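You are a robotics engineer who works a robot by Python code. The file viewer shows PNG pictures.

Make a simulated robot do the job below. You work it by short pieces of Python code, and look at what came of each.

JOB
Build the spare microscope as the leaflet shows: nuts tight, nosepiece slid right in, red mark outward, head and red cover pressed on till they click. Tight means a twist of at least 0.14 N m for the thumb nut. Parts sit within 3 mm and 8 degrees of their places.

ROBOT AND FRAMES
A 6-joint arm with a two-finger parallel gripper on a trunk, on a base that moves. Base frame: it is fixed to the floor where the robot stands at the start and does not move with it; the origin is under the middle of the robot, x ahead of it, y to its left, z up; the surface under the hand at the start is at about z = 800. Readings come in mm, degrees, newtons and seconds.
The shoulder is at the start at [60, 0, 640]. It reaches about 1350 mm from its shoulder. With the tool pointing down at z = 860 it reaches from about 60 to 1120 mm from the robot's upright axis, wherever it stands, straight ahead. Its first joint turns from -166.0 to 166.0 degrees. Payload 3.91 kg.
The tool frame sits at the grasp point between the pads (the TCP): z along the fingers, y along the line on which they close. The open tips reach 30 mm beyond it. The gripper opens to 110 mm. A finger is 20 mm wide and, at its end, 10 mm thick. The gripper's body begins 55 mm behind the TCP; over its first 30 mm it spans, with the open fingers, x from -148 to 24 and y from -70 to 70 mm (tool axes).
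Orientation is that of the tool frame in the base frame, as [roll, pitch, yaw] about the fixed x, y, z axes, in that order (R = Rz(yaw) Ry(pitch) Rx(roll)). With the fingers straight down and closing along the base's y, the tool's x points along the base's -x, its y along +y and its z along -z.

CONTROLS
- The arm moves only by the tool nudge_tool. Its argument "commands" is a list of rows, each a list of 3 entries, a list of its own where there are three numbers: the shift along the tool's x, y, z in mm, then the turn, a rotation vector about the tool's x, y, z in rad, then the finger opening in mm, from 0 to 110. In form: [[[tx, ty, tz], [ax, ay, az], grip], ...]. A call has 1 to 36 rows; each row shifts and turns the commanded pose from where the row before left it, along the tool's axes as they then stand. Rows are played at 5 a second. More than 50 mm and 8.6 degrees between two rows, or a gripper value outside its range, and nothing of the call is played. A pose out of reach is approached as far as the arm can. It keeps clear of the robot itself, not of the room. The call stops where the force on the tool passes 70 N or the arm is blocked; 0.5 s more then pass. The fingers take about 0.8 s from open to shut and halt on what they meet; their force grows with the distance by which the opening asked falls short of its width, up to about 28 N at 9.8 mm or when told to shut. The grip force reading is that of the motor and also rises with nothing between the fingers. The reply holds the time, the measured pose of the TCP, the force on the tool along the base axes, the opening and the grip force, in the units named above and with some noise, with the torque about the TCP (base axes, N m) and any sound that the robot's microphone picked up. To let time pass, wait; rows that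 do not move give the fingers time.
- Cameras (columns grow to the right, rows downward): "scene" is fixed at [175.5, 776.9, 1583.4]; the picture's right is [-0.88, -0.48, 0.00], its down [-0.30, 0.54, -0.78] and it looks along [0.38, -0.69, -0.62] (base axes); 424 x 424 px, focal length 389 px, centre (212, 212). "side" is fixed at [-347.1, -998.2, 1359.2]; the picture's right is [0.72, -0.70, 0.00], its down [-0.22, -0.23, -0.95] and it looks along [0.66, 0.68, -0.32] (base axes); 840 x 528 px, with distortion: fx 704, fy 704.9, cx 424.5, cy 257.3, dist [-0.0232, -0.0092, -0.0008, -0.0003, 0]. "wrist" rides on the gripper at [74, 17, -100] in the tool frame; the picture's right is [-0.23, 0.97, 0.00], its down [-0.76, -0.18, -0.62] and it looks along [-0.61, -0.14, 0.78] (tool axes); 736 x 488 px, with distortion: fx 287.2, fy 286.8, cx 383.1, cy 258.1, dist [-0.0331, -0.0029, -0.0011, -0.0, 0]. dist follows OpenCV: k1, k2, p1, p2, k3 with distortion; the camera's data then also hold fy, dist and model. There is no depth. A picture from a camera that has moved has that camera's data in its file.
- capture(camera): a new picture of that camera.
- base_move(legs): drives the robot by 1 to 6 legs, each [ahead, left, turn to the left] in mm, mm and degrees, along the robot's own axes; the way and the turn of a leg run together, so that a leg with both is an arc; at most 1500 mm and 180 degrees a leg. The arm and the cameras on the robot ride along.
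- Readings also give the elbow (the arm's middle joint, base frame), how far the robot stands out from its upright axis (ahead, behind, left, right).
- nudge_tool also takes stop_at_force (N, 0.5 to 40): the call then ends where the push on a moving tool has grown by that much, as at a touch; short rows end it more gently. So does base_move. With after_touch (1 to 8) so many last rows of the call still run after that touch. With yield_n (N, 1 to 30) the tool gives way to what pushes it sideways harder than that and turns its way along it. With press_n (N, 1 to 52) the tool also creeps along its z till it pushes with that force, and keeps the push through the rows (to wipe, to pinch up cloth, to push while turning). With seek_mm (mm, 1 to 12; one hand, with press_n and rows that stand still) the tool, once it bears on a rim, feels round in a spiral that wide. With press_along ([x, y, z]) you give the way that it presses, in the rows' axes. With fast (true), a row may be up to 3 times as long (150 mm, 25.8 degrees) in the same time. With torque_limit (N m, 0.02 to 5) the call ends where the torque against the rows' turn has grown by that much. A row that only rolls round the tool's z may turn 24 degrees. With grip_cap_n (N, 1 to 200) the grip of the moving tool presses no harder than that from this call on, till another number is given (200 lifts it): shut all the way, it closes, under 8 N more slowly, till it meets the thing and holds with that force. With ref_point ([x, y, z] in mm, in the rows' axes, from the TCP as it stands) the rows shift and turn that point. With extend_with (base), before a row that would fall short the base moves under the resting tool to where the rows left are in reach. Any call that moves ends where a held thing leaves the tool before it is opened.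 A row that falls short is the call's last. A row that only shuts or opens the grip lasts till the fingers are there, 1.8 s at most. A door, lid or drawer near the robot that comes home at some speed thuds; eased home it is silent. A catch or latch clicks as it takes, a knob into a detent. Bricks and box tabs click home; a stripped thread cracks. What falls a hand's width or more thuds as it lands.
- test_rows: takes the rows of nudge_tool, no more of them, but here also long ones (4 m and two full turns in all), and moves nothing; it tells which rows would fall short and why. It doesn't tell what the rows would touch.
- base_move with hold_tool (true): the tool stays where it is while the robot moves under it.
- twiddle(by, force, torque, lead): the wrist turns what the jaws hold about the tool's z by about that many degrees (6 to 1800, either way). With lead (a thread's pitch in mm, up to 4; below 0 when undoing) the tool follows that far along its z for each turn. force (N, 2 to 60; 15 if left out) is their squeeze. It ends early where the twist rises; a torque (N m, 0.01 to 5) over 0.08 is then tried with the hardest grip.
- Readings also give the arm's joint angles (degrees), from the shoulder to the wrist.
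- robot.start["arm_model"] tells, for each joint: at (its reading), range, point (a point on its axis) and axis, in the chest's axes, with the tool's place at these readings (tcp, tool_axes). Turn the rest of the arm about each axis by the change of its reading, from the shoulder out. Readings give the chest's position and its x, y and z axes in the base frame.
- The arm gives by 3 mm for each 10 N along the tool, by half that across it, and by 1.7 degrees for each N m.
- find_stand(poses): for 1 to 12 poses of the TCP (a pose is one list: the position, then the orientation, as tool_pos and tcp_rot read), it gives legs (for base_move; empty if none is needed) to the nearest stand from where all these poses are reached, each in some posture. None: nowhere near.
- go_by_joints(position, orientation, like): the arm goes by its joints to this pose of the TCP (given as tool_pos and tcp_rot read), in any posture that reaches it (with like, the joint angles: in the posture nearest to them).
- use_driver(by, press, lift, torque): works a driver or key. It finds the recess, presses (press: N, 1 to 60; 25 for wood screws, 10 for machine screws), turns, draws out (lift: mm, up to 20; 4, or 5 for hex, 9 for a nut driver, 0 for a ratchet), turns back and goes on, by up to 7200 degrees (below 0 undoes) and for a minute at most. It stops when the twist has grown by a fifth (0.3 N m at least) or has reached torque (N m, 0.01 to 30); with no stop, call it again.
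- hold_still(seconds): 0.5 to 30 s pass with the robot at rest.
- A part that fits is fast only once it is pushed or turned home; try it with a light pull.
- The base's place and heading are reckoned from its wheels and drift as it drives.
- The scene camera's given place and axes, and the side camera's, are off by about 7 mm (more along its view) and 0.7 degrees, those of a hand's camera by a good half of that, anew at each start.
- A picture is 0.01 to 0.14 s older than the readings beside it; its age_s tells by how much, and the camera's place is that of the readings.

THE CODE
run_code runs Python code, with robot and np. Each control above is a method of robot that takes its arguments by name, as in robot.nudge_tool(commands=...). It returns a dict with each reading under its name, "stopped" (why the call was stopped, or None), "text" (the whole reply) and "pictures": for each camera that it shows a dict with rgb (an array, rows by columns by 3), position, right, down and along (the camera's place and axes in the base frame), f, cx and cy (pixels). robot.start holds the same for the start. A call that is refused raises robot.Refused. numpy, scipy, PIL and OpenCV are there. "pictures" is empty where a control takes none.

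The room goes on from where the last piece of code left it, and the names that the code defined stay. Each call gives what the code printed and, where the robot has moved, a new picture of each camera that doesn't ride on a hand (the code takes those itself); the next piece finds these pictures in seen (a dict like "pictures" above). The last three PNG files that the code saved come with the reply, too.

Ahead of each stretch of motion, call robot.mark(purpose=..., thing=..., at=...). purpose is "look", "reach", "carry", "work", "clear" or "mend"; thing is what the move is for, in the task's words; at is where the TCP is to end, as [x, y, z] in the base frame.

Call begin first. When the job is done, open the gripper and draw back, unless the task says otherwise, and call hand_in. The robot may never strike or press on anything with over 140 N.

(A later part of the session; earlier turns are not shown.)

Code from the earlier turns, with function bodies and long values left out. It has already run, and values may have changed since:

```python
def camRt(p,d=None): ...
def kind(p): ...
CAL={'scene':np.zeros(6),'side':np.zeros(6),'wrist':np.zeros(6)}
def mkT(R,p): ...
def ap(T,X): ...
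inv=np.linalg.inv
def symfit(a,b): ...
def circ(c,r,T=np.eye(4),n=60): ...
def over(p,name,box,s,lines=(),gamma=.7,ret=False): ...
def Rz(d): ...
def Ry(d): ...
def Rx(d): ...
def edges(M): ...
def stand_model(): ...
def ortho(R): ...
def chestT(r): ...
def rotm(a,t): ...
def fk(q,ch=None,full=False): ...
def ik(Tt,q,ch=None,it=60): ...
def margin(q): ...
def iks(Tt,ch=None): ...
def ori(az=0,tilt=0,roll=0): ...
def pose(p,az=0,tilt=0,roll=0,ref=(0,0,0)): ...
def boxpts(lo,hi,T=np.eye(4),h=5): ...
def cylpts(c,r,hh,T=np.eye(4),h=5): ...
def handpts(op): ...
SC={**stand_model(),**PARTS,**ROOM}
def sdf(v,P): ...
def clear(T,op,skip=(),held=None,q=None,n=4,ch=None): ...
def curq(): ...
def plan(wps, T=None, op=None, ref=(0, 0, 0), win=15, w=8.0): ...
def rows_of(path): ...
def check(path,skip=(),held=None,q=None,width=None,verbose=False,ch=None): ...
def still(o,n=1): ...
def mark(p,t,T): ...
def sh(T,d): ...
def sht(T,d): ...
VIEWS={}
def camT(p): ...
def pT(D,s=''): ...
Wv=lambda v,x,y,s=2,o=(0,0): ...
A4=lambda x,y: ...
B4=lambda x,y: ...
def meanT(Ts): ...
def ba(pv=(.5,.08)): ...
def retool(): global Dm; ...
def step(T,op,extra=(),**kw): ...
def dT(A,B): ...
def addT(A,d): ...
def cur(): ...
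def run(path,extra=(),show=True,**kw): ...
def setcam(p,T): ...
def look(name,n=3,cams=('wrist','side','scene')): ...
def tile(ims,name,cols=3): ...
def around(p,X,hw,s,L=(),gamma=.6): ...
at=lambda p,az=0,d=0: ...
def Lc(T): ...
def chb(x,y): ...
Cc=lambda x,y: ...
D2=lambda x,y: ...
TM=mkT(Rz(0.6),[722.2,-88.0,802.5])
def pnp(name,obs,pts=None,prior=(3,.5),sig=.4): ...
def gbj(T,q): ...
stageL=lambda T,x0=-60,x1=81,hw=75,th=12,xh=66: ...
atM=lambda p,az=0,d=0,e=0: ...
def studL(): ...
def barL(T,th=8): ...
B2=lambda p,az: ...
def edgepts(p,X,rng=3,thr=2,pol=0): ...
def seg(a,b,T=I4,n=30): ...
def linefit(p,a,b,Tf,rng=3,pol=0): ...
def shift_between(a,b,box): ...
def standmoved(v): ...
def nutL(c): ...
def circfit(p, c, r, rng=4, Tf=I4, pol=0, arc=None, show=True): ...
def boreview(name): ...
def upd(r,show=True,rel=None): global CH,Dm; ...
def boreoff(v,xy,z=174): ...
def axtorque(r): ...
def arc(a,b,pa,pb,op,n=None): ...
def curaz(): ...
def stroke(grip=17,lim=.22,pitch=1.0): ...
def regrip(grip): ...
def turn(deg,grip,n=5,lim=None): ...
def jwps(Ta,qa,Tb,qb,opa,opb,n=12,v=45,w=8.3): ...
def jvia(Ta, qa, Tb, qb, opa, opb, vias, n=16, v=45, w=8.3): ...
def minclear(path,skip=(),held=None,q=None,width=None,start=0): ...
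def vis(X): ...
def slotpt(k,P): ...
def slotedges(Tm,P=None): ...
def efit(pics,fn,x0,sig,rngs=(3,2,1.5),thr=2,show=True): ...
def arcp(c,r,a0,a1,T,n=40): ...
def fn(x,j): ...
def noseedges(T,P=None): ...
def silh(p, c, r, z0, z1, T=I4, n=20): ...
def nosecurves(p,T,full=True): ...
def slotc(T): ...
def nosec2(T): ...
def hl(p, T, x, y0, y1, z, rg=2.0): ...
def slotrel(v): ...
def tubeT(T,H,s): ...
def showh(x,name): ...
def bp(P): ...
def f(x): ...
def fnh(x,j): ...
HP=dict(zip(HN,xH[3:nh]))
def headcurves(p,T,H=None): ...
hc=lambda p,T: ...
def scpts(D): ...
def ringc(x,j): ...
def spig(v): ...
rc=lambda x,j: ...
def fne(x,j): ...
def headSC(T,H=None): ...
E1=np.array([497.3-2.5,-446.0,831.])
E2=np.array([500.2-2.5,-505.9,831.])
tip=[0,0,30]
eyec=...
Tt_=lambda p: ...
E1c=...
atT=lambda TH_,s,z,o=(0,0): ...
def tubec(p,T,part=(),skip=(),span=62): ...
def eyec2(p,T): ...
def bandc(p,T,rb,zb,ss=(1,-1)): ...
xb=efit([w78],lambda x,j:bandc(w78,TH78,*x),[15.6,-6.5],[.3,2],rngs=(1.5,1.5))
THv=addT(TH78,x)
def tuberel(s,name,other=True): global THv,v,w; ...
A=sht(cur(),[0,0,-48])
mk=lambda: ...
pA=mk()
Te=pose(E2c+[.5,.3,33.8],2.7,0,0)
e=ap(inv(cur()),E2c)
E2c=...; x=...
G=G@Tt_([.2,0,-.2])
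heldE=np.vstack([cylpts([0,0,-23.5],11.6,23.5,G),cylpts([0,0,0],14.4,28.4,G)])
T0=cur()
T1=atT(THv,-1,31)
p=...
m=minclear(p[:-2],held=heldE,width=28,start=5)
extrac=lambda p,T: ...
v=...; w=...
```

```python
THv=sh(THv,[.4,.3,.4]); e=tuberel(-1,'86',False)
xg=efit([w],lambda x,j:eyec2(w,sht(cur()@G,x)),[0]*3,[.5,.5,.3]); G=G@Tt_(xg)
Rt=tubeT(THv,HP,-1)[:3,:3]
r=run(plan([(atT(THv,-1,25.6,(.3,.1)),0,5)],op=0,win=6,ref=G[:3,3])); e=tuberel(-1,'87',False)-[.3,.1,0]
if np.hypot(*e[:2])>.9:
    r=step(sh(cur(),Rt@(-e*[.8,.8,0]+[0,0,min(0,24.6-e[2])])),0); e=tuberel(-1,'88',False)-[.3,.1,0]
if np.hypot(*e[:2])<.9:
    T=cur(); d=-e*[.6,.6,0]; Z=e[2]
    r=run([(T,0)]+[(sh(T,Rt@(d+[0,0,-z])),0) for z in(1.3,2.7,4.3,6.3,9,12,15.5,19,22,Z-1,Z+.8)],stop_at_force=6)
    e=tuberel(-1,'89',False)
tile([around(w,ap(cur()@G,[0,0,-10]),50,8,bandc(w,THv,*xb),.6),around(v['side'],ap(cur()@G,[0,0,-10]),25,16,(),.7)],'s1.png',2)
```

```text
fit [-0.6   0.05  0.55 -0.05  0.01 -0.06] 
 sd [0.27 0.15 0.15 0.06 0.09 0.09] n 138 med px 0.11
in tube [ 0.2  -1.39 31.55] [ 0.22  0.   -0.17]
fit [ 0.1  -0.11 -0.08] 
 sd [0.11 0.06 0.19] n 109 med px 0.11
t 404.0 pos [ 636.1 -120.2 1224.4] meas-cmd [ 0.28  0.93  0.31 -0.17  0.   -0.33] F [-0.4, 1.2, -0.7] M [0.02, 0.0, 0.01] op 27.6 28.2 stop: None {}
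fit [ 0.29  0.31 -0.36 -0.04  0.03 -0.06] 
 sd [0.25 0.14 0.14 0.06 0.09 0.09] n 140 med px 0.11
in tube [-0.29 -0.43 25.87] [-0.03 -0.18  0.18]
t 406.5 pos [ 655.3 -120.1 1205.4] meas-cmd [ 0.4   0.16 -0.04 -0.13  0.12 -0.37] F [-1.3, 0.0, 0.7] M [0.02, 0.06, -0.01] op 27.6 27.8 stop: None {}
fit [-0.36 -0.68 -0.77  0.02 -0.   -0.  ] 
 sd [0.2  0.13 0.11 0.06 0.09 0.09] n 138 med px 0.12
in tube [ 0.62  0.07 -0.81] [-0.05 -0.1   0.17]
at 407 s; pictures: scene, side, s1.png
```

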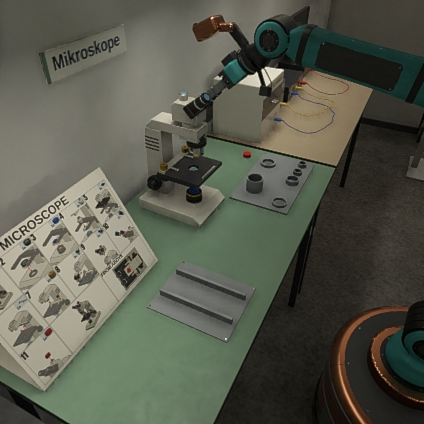

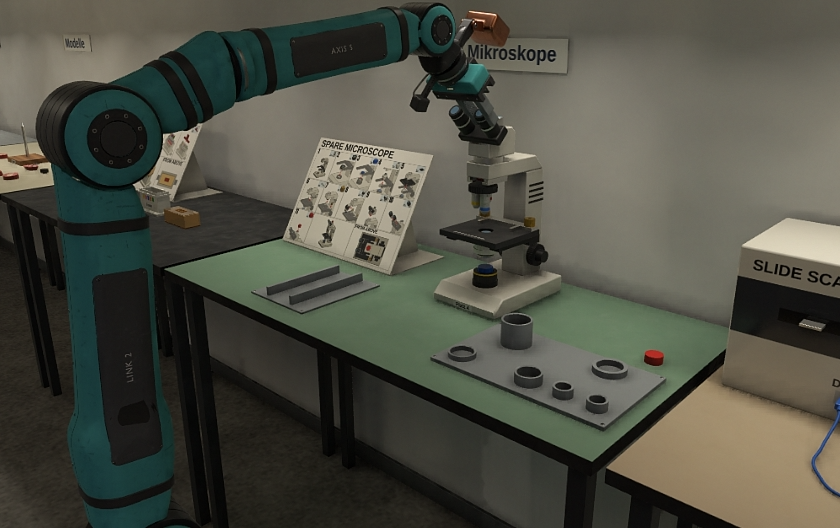

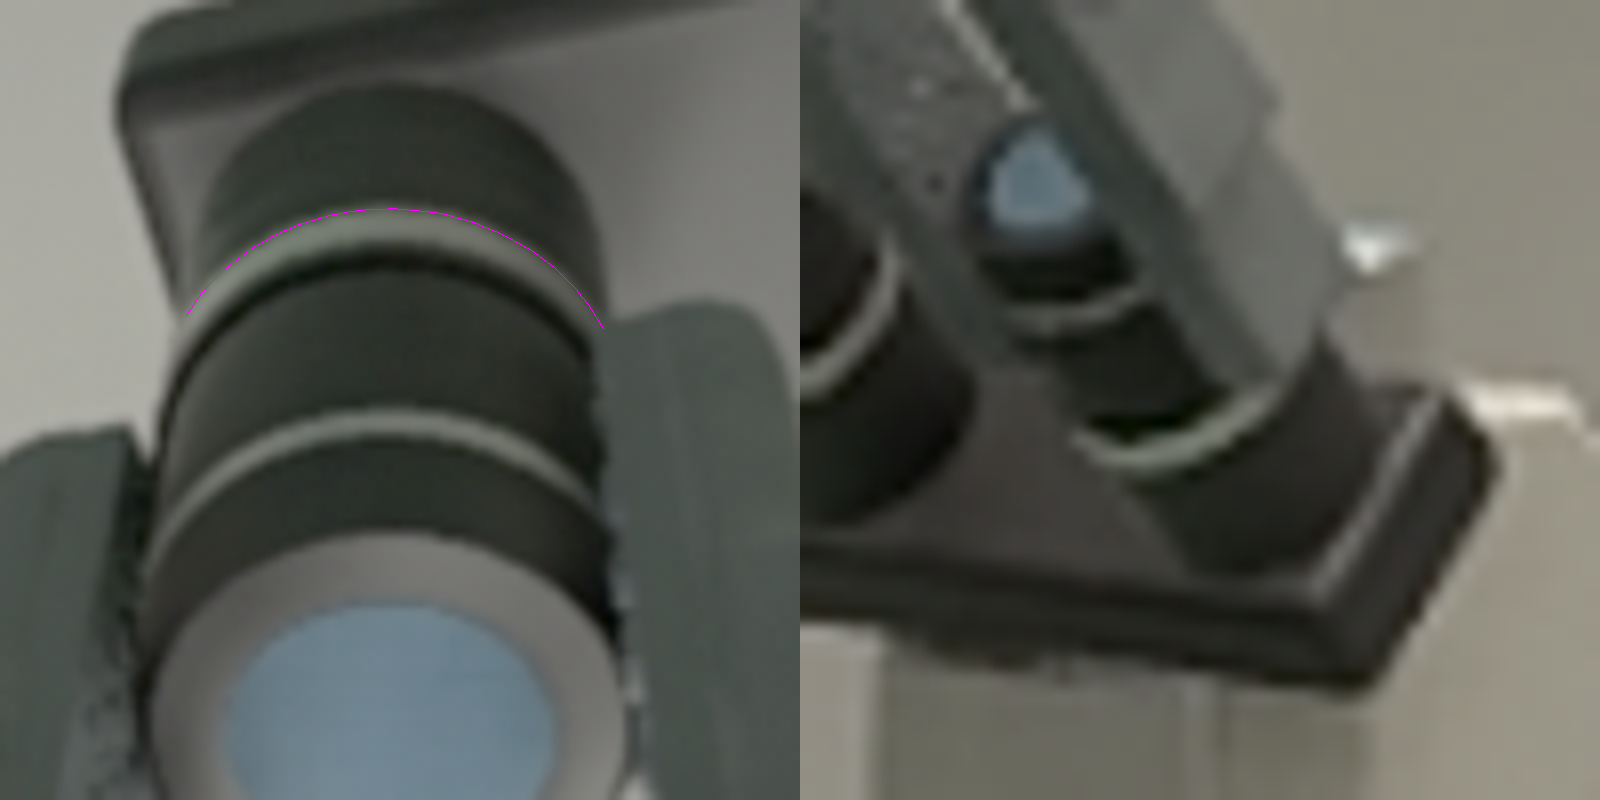

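```python
mark('work','second eyepiece',atT(THv,-1,0)); r=step(sh(cur(),Rt@[-.1,0,-1.2]),0,still(0,1)); e=tuberel(-1,'90',False)
SC['eyeR']=('c',np.array([0,0,0.]),14.5,28.4,tubeT(THv,HP,-1))
rp_=[VIEWS['70']['wrist'],VIEWS['66']['wrist'],VIEWS['75']['wrist'],VIEWS['83']['wrist'],v['side'],v['scene']]
Xr=np.array([717.3,-482.2,814.5])
def redc(p,T,r,h,arc_=None):
    t=ap(inv(T),camRt(p,CAL[kind(p)])[1]); a=np.degrees(np.arctan2(t[1],t[0]))
    return [circ([0,0,0],r,T,60),arcp([0,0,-h],r,a-70,a+70,T,30)]
xr=efit(rp_[4:],lambda x,j:redc(rp_[4+j],Tt_(x[:3]),x[3],x[4]),list(Xr)+[16,12.5],[3,3,2,2,2],rngs=(2,1.5,1))
tile([around(p,Xr,hw,260/hw,redc(p,Tt_(xr[:3]),xr[3],xr[4]),.7) for p,hw in zip(rp_,(26,40,26,26,20,13))],'s1.png',3)
RREF=np.array([0,0,20.0])
for tl in(8,12,15):
    Tr=pose(xr[:3],0.6,tl,0,RREF); Gt=inv(Tr)@mkT(Rz(.6),xr[:3]); print(tl,iks(Tr)[0].round(0),clear(Tr,46,('red',),q=iks(Tr)[0],n=5))
    for z in(75,100):
        Ti=THv@Tt_([26,0,z])@inv(Gt); print('   ',iks(Ti)[0].round(0),clear(Ti,31,q=iks(Ti)[0],n=6))
```

```text
t 407.0 pos [ 655.6 -120.7 1205.7] meas-cmd [-0.19 -0.43  1.43 -0.02 -0.11 -0.27] F [-2.3, 0.8, 4.8] M [0.05, 0.02, 0.02] op 27.6 28.6 stop: None {}
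fit [ 0.26 -0.49  0.37  0.01  0.01 -0.01] 
 sd [0.19 0.13 0.11 0.06 0.09 0.09] n 143 med px 0.10
in tube [ 0.67  0.08 -0.9 ] [ 0.07 -0.29  0.18]
fit [ 718.06 -482.27  814.6    15.65   14.53] 
 sd [0.49 0.28 0.27 0.2  0.33] n 175 med px 0.14
8 [ 27.  25.   0.  83.   4.  65. -29.] [(1.3, 'fL', 'table'), (1.3, 'fR', 'table'), (42.3, 'fR', 'tray'), (44.2, 'fL', 'tray'), (61.2, 'fore', 'scanner')]
    [ -1.  23.   0.  46.  -0. 103.   1.] [(2.7, 'fL', 'head3'), (3.7, 'fR', 'head3'), (8.9, 'fL', 'head'), (8.9, 'fR', 'head'), (21.5, 'fR', 'head2'), (21.6, 'fL', 'head2')]
    [ -1.  25.   0.  40.  -0. 107.   1.] [(16.8, 'fL', 'head3'), (17.1, 'fR', 'head3'), (33.9, 'fL', 'head'), (33.9, 'fR', 'head'), (38.3, 'fR', 'head2'), (38.4, 'fL', 'head2')]
12 [ 27.  24.   0.  85.   6.  61. -31.] [(0.7, 'fL', 'table'), (0.7, 'fR', 'table'), (42.1, 'fR', 'tray'), (44.0, 'fL', 'tray'), (60.4, 'fL', 'headH')]
    [-2. 21.  0. 50. -0. 98.  1.] [(2.7, 'fL', 'head3'), (3.7, 'fR', 'head3'), (8.3, 'fL', 'head'), (8.3, 'fR', 'head'), (22.0, 'fL', 'head2'), (22.0, 'fR', 'head2')]
    [ -2.  22.   0.  44.  -0. 101.   1.] [(16.1, 'fL', 'head3'), (16.4, 'fR', 'head3'), (33.3, 'fL', 'head'), (33.3, 'fR', 'head'), (38.5, 'fL', 'head2'), (38.5, 'fR', 'head2')]
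15 [ 28.  23.   0.  87.   8.  58. -32.] [(0.4, 'fL', 'table'), (0.4, 'fR', 'table'), (41.9, 'fR', 'tray'), (43.7, 'fL', 'tray'), (59.3, 'fL', 'headH')]
    [-2. 19.  0. 53. -0. 93.  1.] [(2.7, 'fL', 'head3'), (3.7, 'fR', 'head3'), (7.9, 'fL', 'head'), (7.9, 'fR', 'head'), (22.4, 'fR', 'head2'), (22.5, 'fL', 'head2')]
    [-2. 21.  0. 47. -0. 97.  1.] [(15.7, 'fL', 'head3'), (16.0, 'fR', 'head3'), (32.9, 'fL', 'head'), (32.9, 'fR', 'head'), (38.7, 'fL', 'head2'), (38.7, 'fR', 'head2')]
at 407 s; pictures: scene, side, s1.png
```

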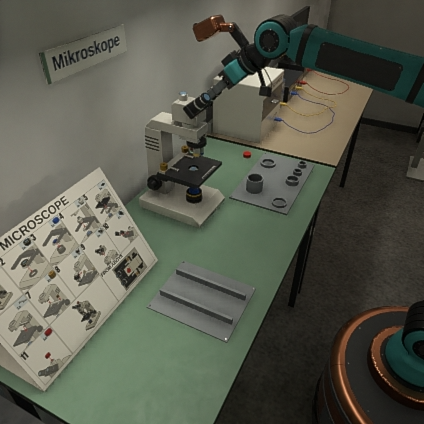

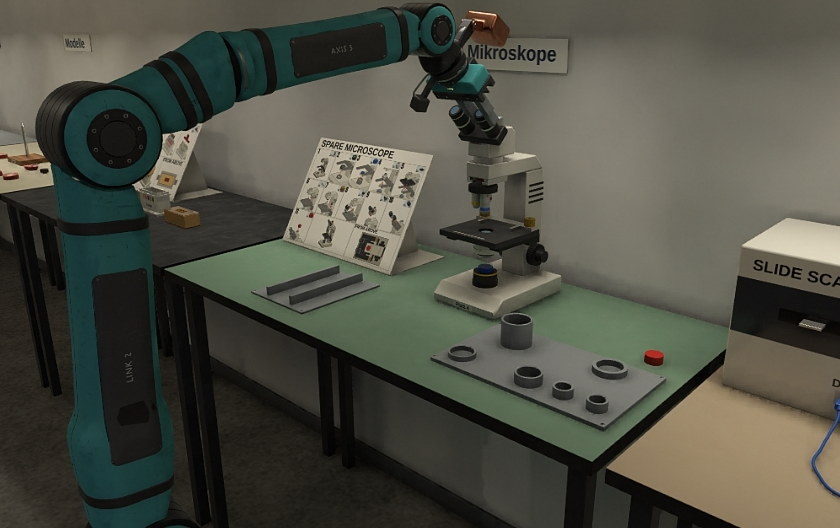

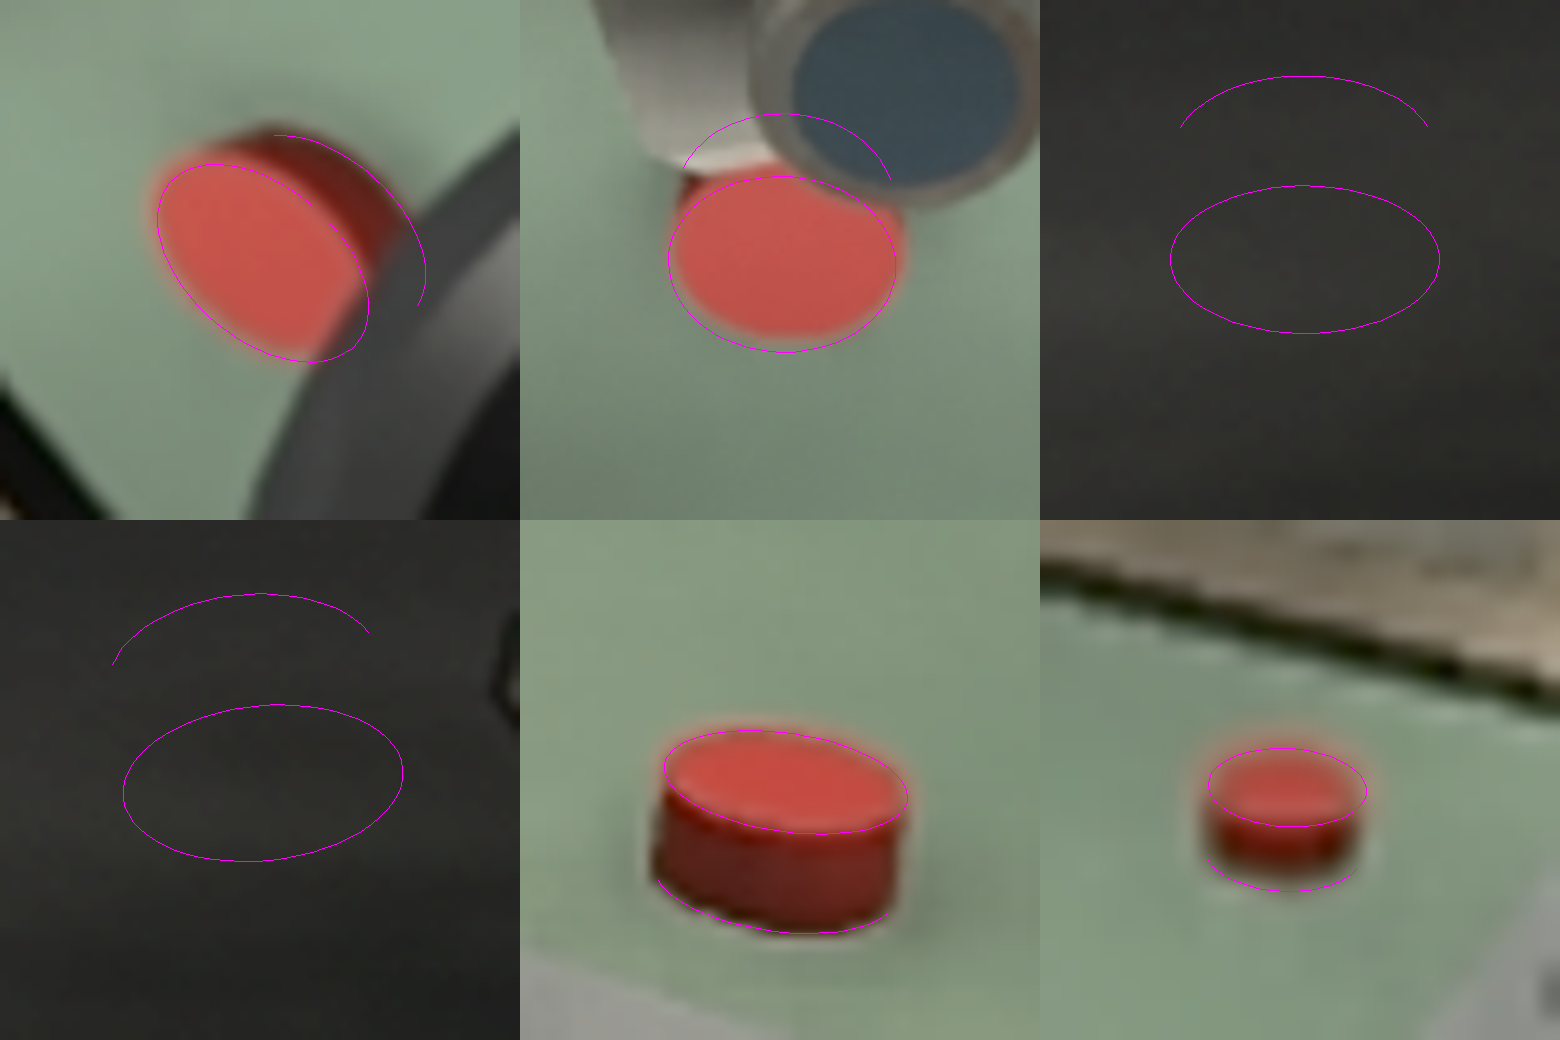

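```python
RREF=np.array([0,0,20.3]); Rc=np.array([714.5,-481.5,814.6]); Tr=pose(Rc,0.6,10,0,RREF)
A=sht(cur(),[0,0,-48])
mk=lambda:plan([(A,44,20),(sh(A,[-8,-75,0]),46,42),(sh(Tr,[-12,32,120]),48,46),(sh(Tr,[0,0,60]),48,32),(sh(Tr,[0,0,26]),48,22)],op=42,ref=tip)
pA=mk(); check(pA); m=minclear(pA[:-2],start=4); print(m)
if m[0]>12:
    mark('clear','second eyepiece',A); r=run([(cur(),0)],still(42,1))
    mark('reach','red cover',Tr); r=run(mk())
    v=look('91',6); w=v['wrist']; xr=efit([w],lambda x,j:redc(w,Tt_(x[:3]),x[3],x[4]),list(Rc)+[15.7,13.5],[3,3,.7,.5,1.5],rngs=(5,3,1.5))
    tile([around(w,Rc,70,5.7,redc(w,Tt_(xr[:3]),*xr[3:]),.7),around(v['side'],Rc,40,10,(),.8)],'s1.png',2)
```

```text
rows 18 ikerr 0.0001 jointmargin 43 maxdq 5 qend [ 27.  23.   0.  82.   5.  66. -30.] [(5.9, 0, 'fR', 'tubeR'), (6.0, 0, 'fR', 'eyeR'), (6.3, 0, 'fL', 'tubeR'), (7.0, 0, 'fL', 'eyeR'), (15.8, 0, 'fL', 'eyeL'), (17.3, 0, 'fL', 'tubeL')]
(25.5, 'fL', 'eyeR', 4)
t 408.8 pos [ 655.6 -120.5 1205.7] meas-cmd [ 0.05  0.1   1.3  -0.09  0.05 -0.33] F [0.0, 0.9, 0.1] M [0.0, -0.04, -0.02] op 41.5 0.1 stop: None {'mean force': [-0.13, -0.07, 0.06]}
t 413.6 pos [ 711.4 -482.   857.8] meas-cmd [-1.52 -1.29 -1.58 -0.01 -0.03 -0.32] F [0.2, -0.2, -0.6] M [-0.02, -0.01, 0.0] op 47.7 0.1 stop: None {}
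fit [ 716.22 -481.77  814.72   15.78   14.46] 
 sd [0.52 0.11 0.68 0.1  0.25] n 87 med px 0.10
at 414 s; pictures: scene, side, s1.png
```

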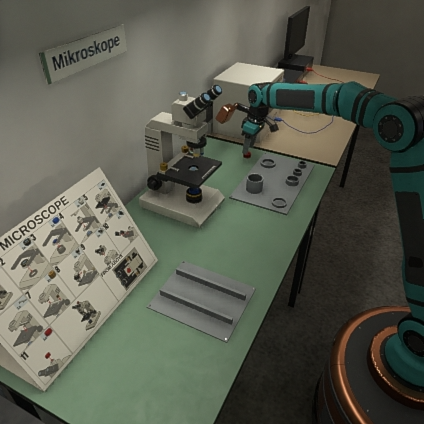

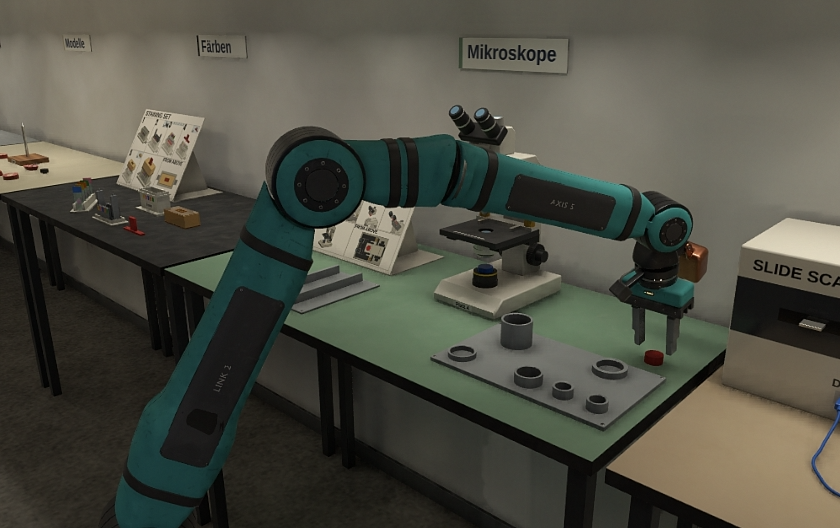

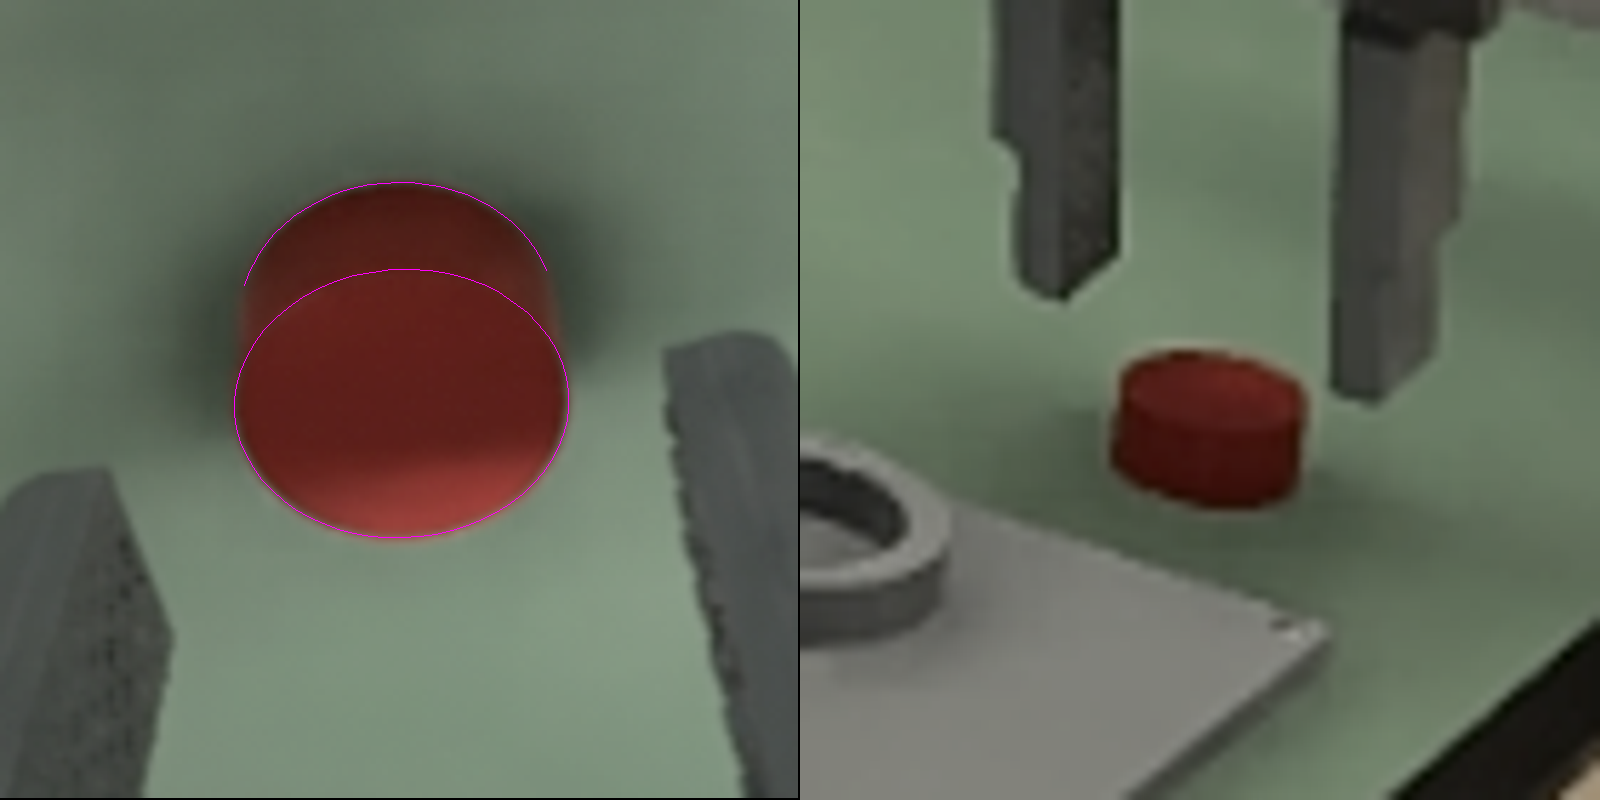

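```python
Rc=xr[:3].copy(); RR,RH=15.75,14.3; Tr=pose(Rc+[0,.3,0],0.6,10,0,[0,0,19.9])
p=plan([(Tr,44,8)],win=8); check(p)
r=run(p,stop_at_force=6); v=look('92',4); w=v['wrist']; Rc=efit([w],lambda x,j:redc(w,Tt_(x),RR,RH),Rc,[3,3,.7],rngs=(5,3,1.5)); e=ap(inv(cur()),Rc); print(e)
if np.hypot(*e[:2])<3.5 and not r['stopped']:
    r=run([(cur(),0)],still(0,2))
    v=look('93',6); w=v['wrist']; Rc=efit([w],lambda x,j:redc(w,Tt_(x),RR,RH),ap(cur(),[e[0],-.3,e[2]]),[3,3,.7],rngs=(4,3,1.5))
    G=inv(cur())@mkT(Rz(.6),Rc); pT(G)
tile([around(w,Rc,80,5,redc(w,Tt_(Rc),RR,RH),.6),around(v['side'],Rc,40,10,(),.8)],'s1.png',2)
```

```text
rows 4 ikerr 0.0001 jointmargin 50 maxdq 1 qend [ 27.  24.   0.  85.   5.  63. -30.] [(1.0, 4, 'fL', 'table'), (1.0, 4, 'fR', 'table'), (4.5, 4, 'fR', 'red'), (7.6, 4, 'fL', 'red'), (40.5, 4, 'fR', 'tray'), (42.3, 4, 'fL', 'tray')]
t 415.0 pos [ 712.1 -480.9  836.4] meas-cmd [-2.34 -0.52  1.31  0.07  0.02 -0.32] F [0.0, -0.1, -1.0] M [-0.03, 0.03, 0.01] op 44.5 0.1 stop: None {}
fit [ 715.03 -481.46  814.89] 
 sd [0.2  0.07 0.24] n 79 med px 0.10
[ 0.85 -0.62 21.64]
t 416.1 pos [ 712.1 -481.3  836.3] meas-cmd [-2.23 -1.3   0.8  -0.13 -0.11 -0.32] F [-0.1, -0.4, 1.5] M [-0.02, 0.0, 0.01] op 30.7 28.1 stop: None {'mean force': [-0.06, -0.03, 0.3]}
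fit [ 715.21 -481.36  815.42] 
 sd [0.21 0.08 0.26] n 78 med px 0.13
 [ 0.59 -0.07 21.07] [-179.96  -10.03  179.99]
at 416 s; pictures: scene, side, s1.png
```

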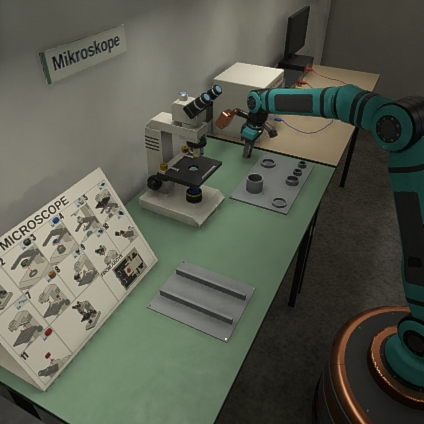

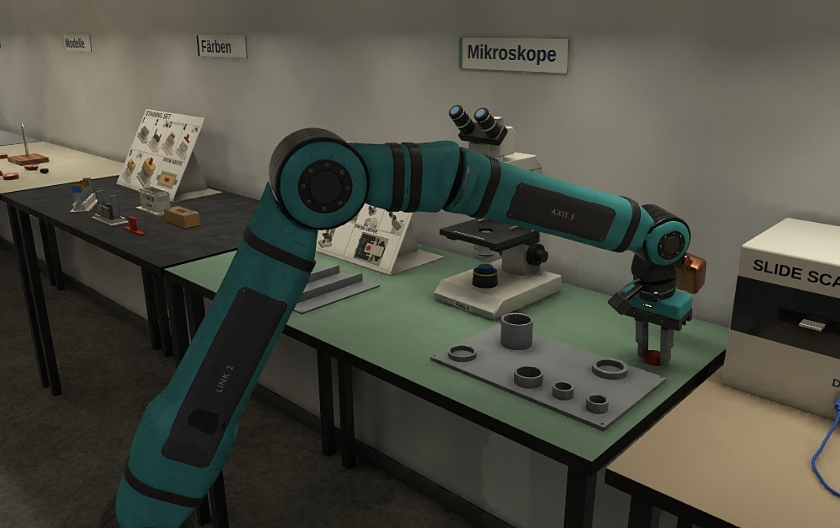

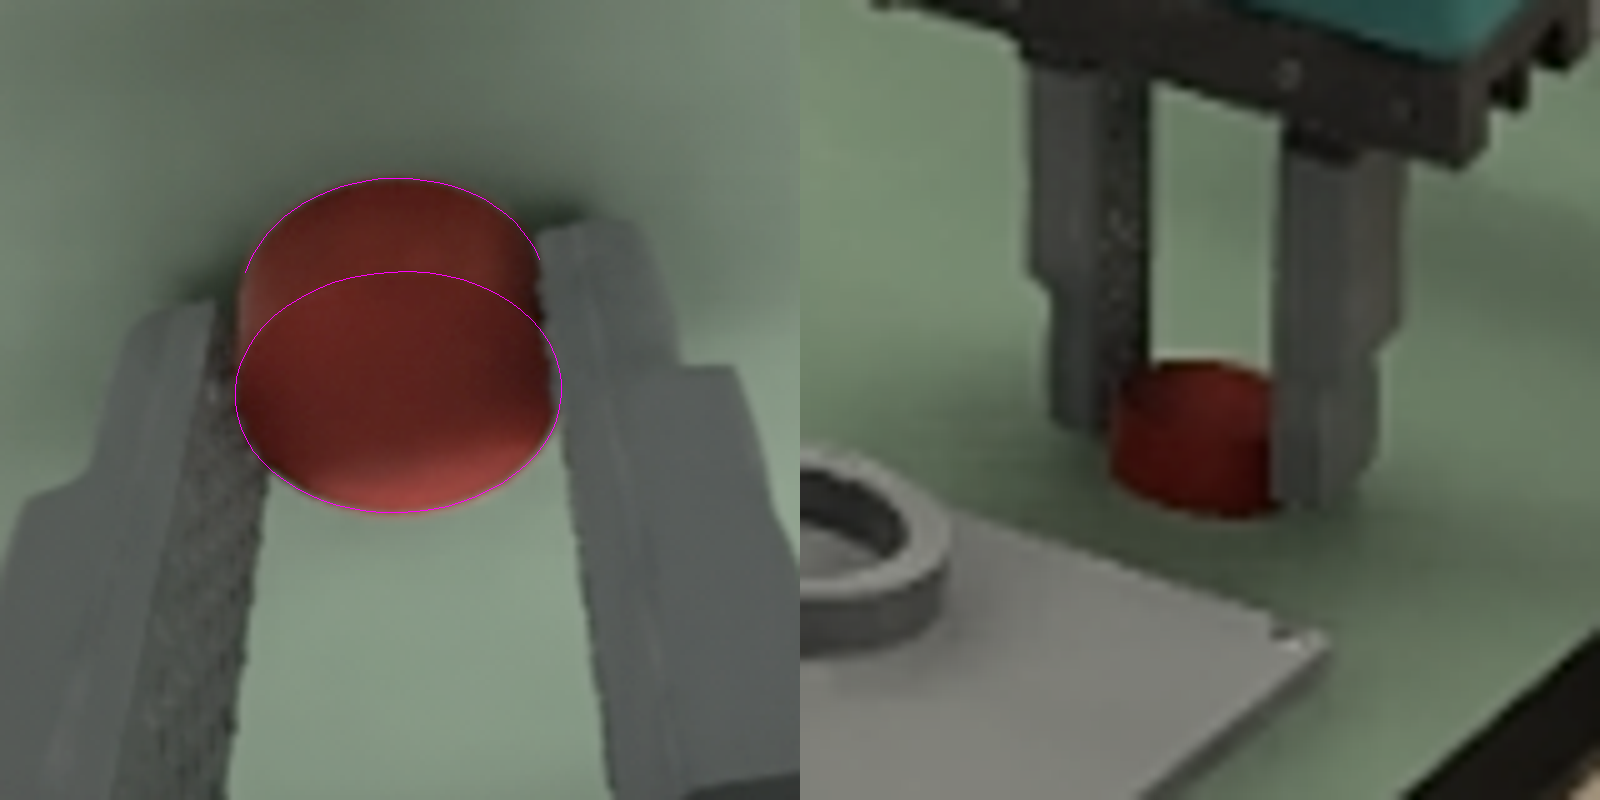

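```python
SC.pop('red',None); heldR=cylpts([0,0,-RH],RR,RH,G)
THp=TM@mkT(Rz(.37),[-1.5,.5,307.8])
atP=lambda TH_,gap,o=(0,0):TH_@Tt_([HP['px']+o[0],o[1],HP['pz']+RH+gap])@inv(G)
T0=cur(); T1=atP(THp,18)
p=plan([(sh(T0,[0,0,40]),0,22),(atP(THp,22,(-4,-125)),0,46),(atP(THp,26,(0,-25)),0,36),(T1,0,16)],op=0,win=15,ref=G[:3,3])
check(p,held=heldR,width=31); m=minclear(p,held=heldR,width=31,start=4); print(m)
if m[0]>12:
    mark('carry','red cover',atP(THp,-12)); r=run(p); v=look('94',6); w=v['wrist']; pT(inv(THp)@cur()@G)
    def portc(p,T,span=70):
        Tq=T@Tt_([HP['px'],0,HP['pz']]); t=ap(inv(Tq),camRt(p,CAL[kind(p)])[1]); a=np.degrees(np.arctan2(t[1],t[0]))
        return [arcp([0,0,0],HP['rg'],a-span,a+span,Tq,40)]+silh(p,[0,0],HP['rp'],-4,-15,Tq,12)+[arcp([0,0,55-HP['pz']],HP['rp'],a-75,a+75,Tq,40)]
    over(w,'s1.png',np.array([0,0,736,488]),2.2,portc(w,THp)+redc(w,cur()@G,RR,RH),.6)
    tile([around(w,ap(THp,[26,0,70]),50,8,(),.7),around(v['side'],ap(THp,[26,0,80]),25,16,(),.7)],'s2.png',2)
```

```text
rows 18 ikerr 0.0001 jointmargin 8 maxdq 7 qend [ -2.  24.   0.  41.  -0. 105.   1.] [(-0.9, 0, 'held', 'table'), (3.0, 0, 'fL', 'table'), (3.0, 0, 'fR', 'table'), (18.4, 18, 'held', 'head3'), (22.8, 18, 'fR', 'head3'), (23.0, 18, 'fL', 'head3')]
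(18.4, 'held', 'head3', 18)
t 420.8 pos [ 745.3  -86.4 1236.4] meas-cmd [ 1.65 -0.02  0.73 -0.08  0.23 -0.27] F [0.4, 0.8, -0.1] M [0.02, -0.03, 0.02] op 30.7 27.2 stop: None {}
 [ 27.66   0.65 105.23] [-0.02  0.24  0.04]
at 421 s; pictures: scene, side, s1.png, s2.png
```

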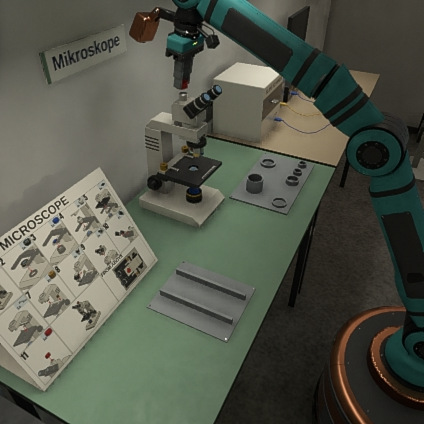

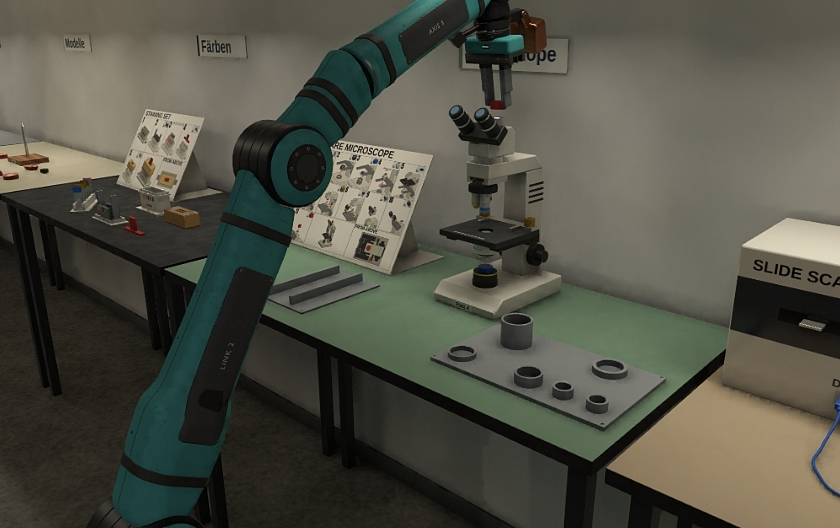

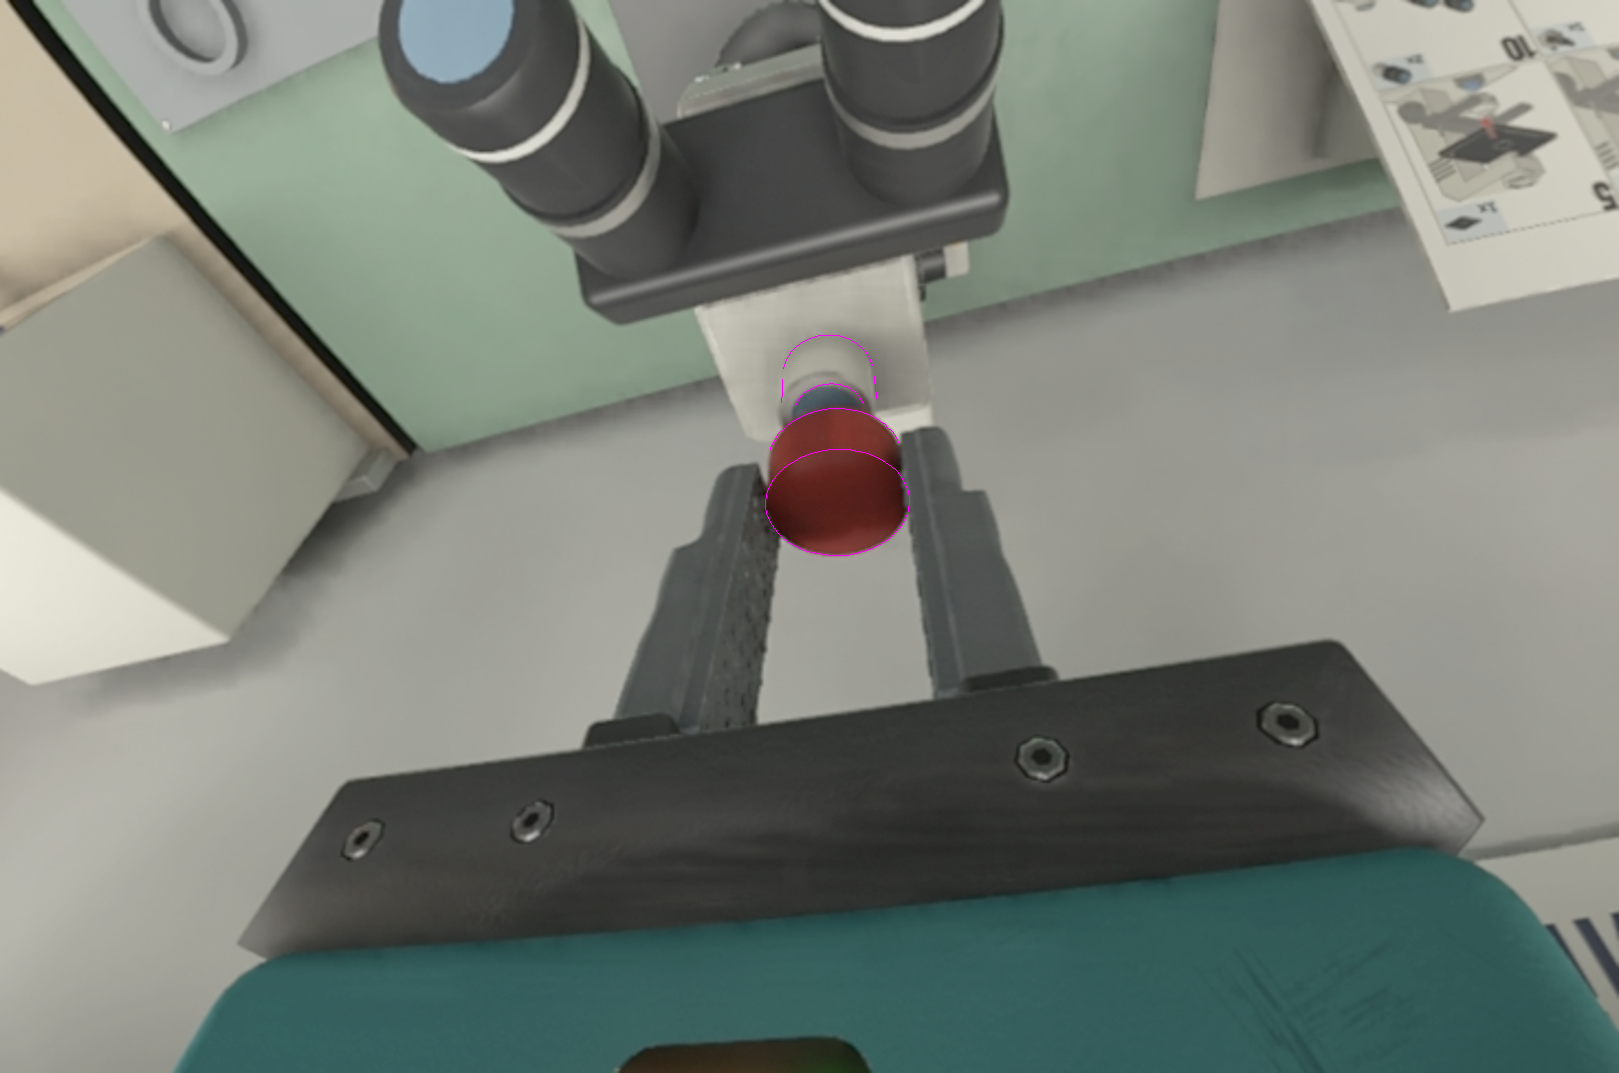

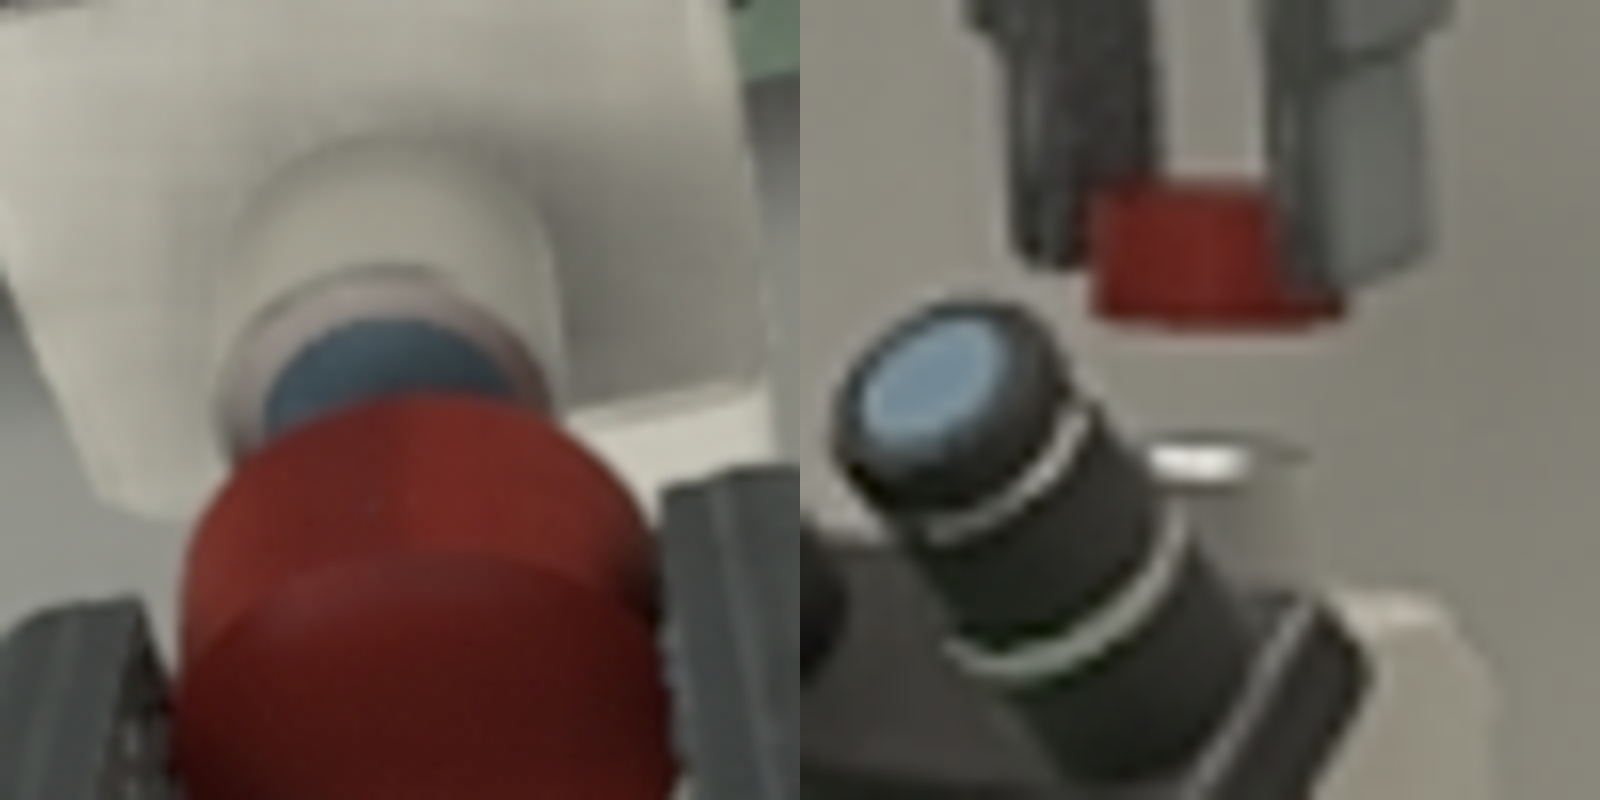

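```python
x=efit([w],lambda x,j:portc(w,addT(THp,x),55)[:1]+bandc(w,addT(THp,x),*xb),[0]*6,[2,2,2,.15,.15,.2],rngs=(3,2,1.5)); THq=addT(THp,x); print(ap(inv(THq)@cur()@G,[0,0,-RH])-[HP['px'],0,HP['pz']])
x2=efit([w],lambda x,j:bandc(w,addT(THq,x),*xb),[0]*6,[1,1,1,.1,.1,.1],rngs=(2,1.5)); print('band only shift at port',ap(addT(THq,x2),[26,0,73])-ap(THq,[26,0,73]))
xg=efit([w],lambda x,j:redc(w,sht(cur()@G,x),RR,RH),[0]*3,[.5,.5,.5]); G=G@Tt_(xg)
over(w,'s2.png',np.array([200,0,500,260]),4,portc(w,THq)+bandc(w,THq,*xb)+redc(w,cur()@G,RR,RH),.6)
r=run(plan([(atP(THq,3),0,7)],op=0,win=8,ref=G[:3,3]))
def portrel(name):
    global THq,v,w
    v=look(name,6); w=v['wrist']; x=efit([w],lambda x,j:bandc(w,addT(THq,x),*xb),[0]*6,[1,1,1,.1,.1,.1],rngs=(3,2,1.5)); THq=addT(THq,x)
    e=ap(inv(THq)@cur()@G,[0,0,-RH])-[HP['px'],0,HP['pz']]; print('cover rim - port top',e); return e
e=portrel('95')
tile([around(w,ap(THq,[26,0,70]),50,8,portc(w,THq)[1:],.7),around(v['side'],ap(THp,[26,0,80]),25,16,(),.7)],'s1.png',2)
```

```text
fit [ 0.22 -0.73  0.51  0.04 -0.07 -0.08] 
 sd [0.17 0.2  0.16 0.14 0.11 0.06] n 140 med px 0.10
[ 1.53  1.48 17.62]
fit [ 0.02 -0.01 -0.07  0.01 -0.01 -0.01] 
 sd [0.14 0.14 0.23 0.1  0.1  0.05] n 100 med px 0.09
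band only shift at port [ 0.02 -0.03 -0.07]
fit [ 0.02 -0.04  0.04] 
 sd [0.19 0.08 0.23] n 82 med px 0.19
t 421.8 pos [ 743.3  -88.3 1221.3] meas-cmd [ 0.91 -0.65  0.18  0.06  0.26 -0.14] F [0.6, -0.1, -0.3] M [0.0, 0.04, 0.0] op 30.7 27.8 stop: None {}
fit [ 0.09  0.16 -0.36 -0.01 -0.01  0.04] 
 sd [0.14 0.14 0.2  0.09 0.1  0.06] n 100 med px 0.10
cover rim - port top [-0.44 -0.53  2.91]
at 422 s; pictures: scene, side, s2.png, s1.png
```

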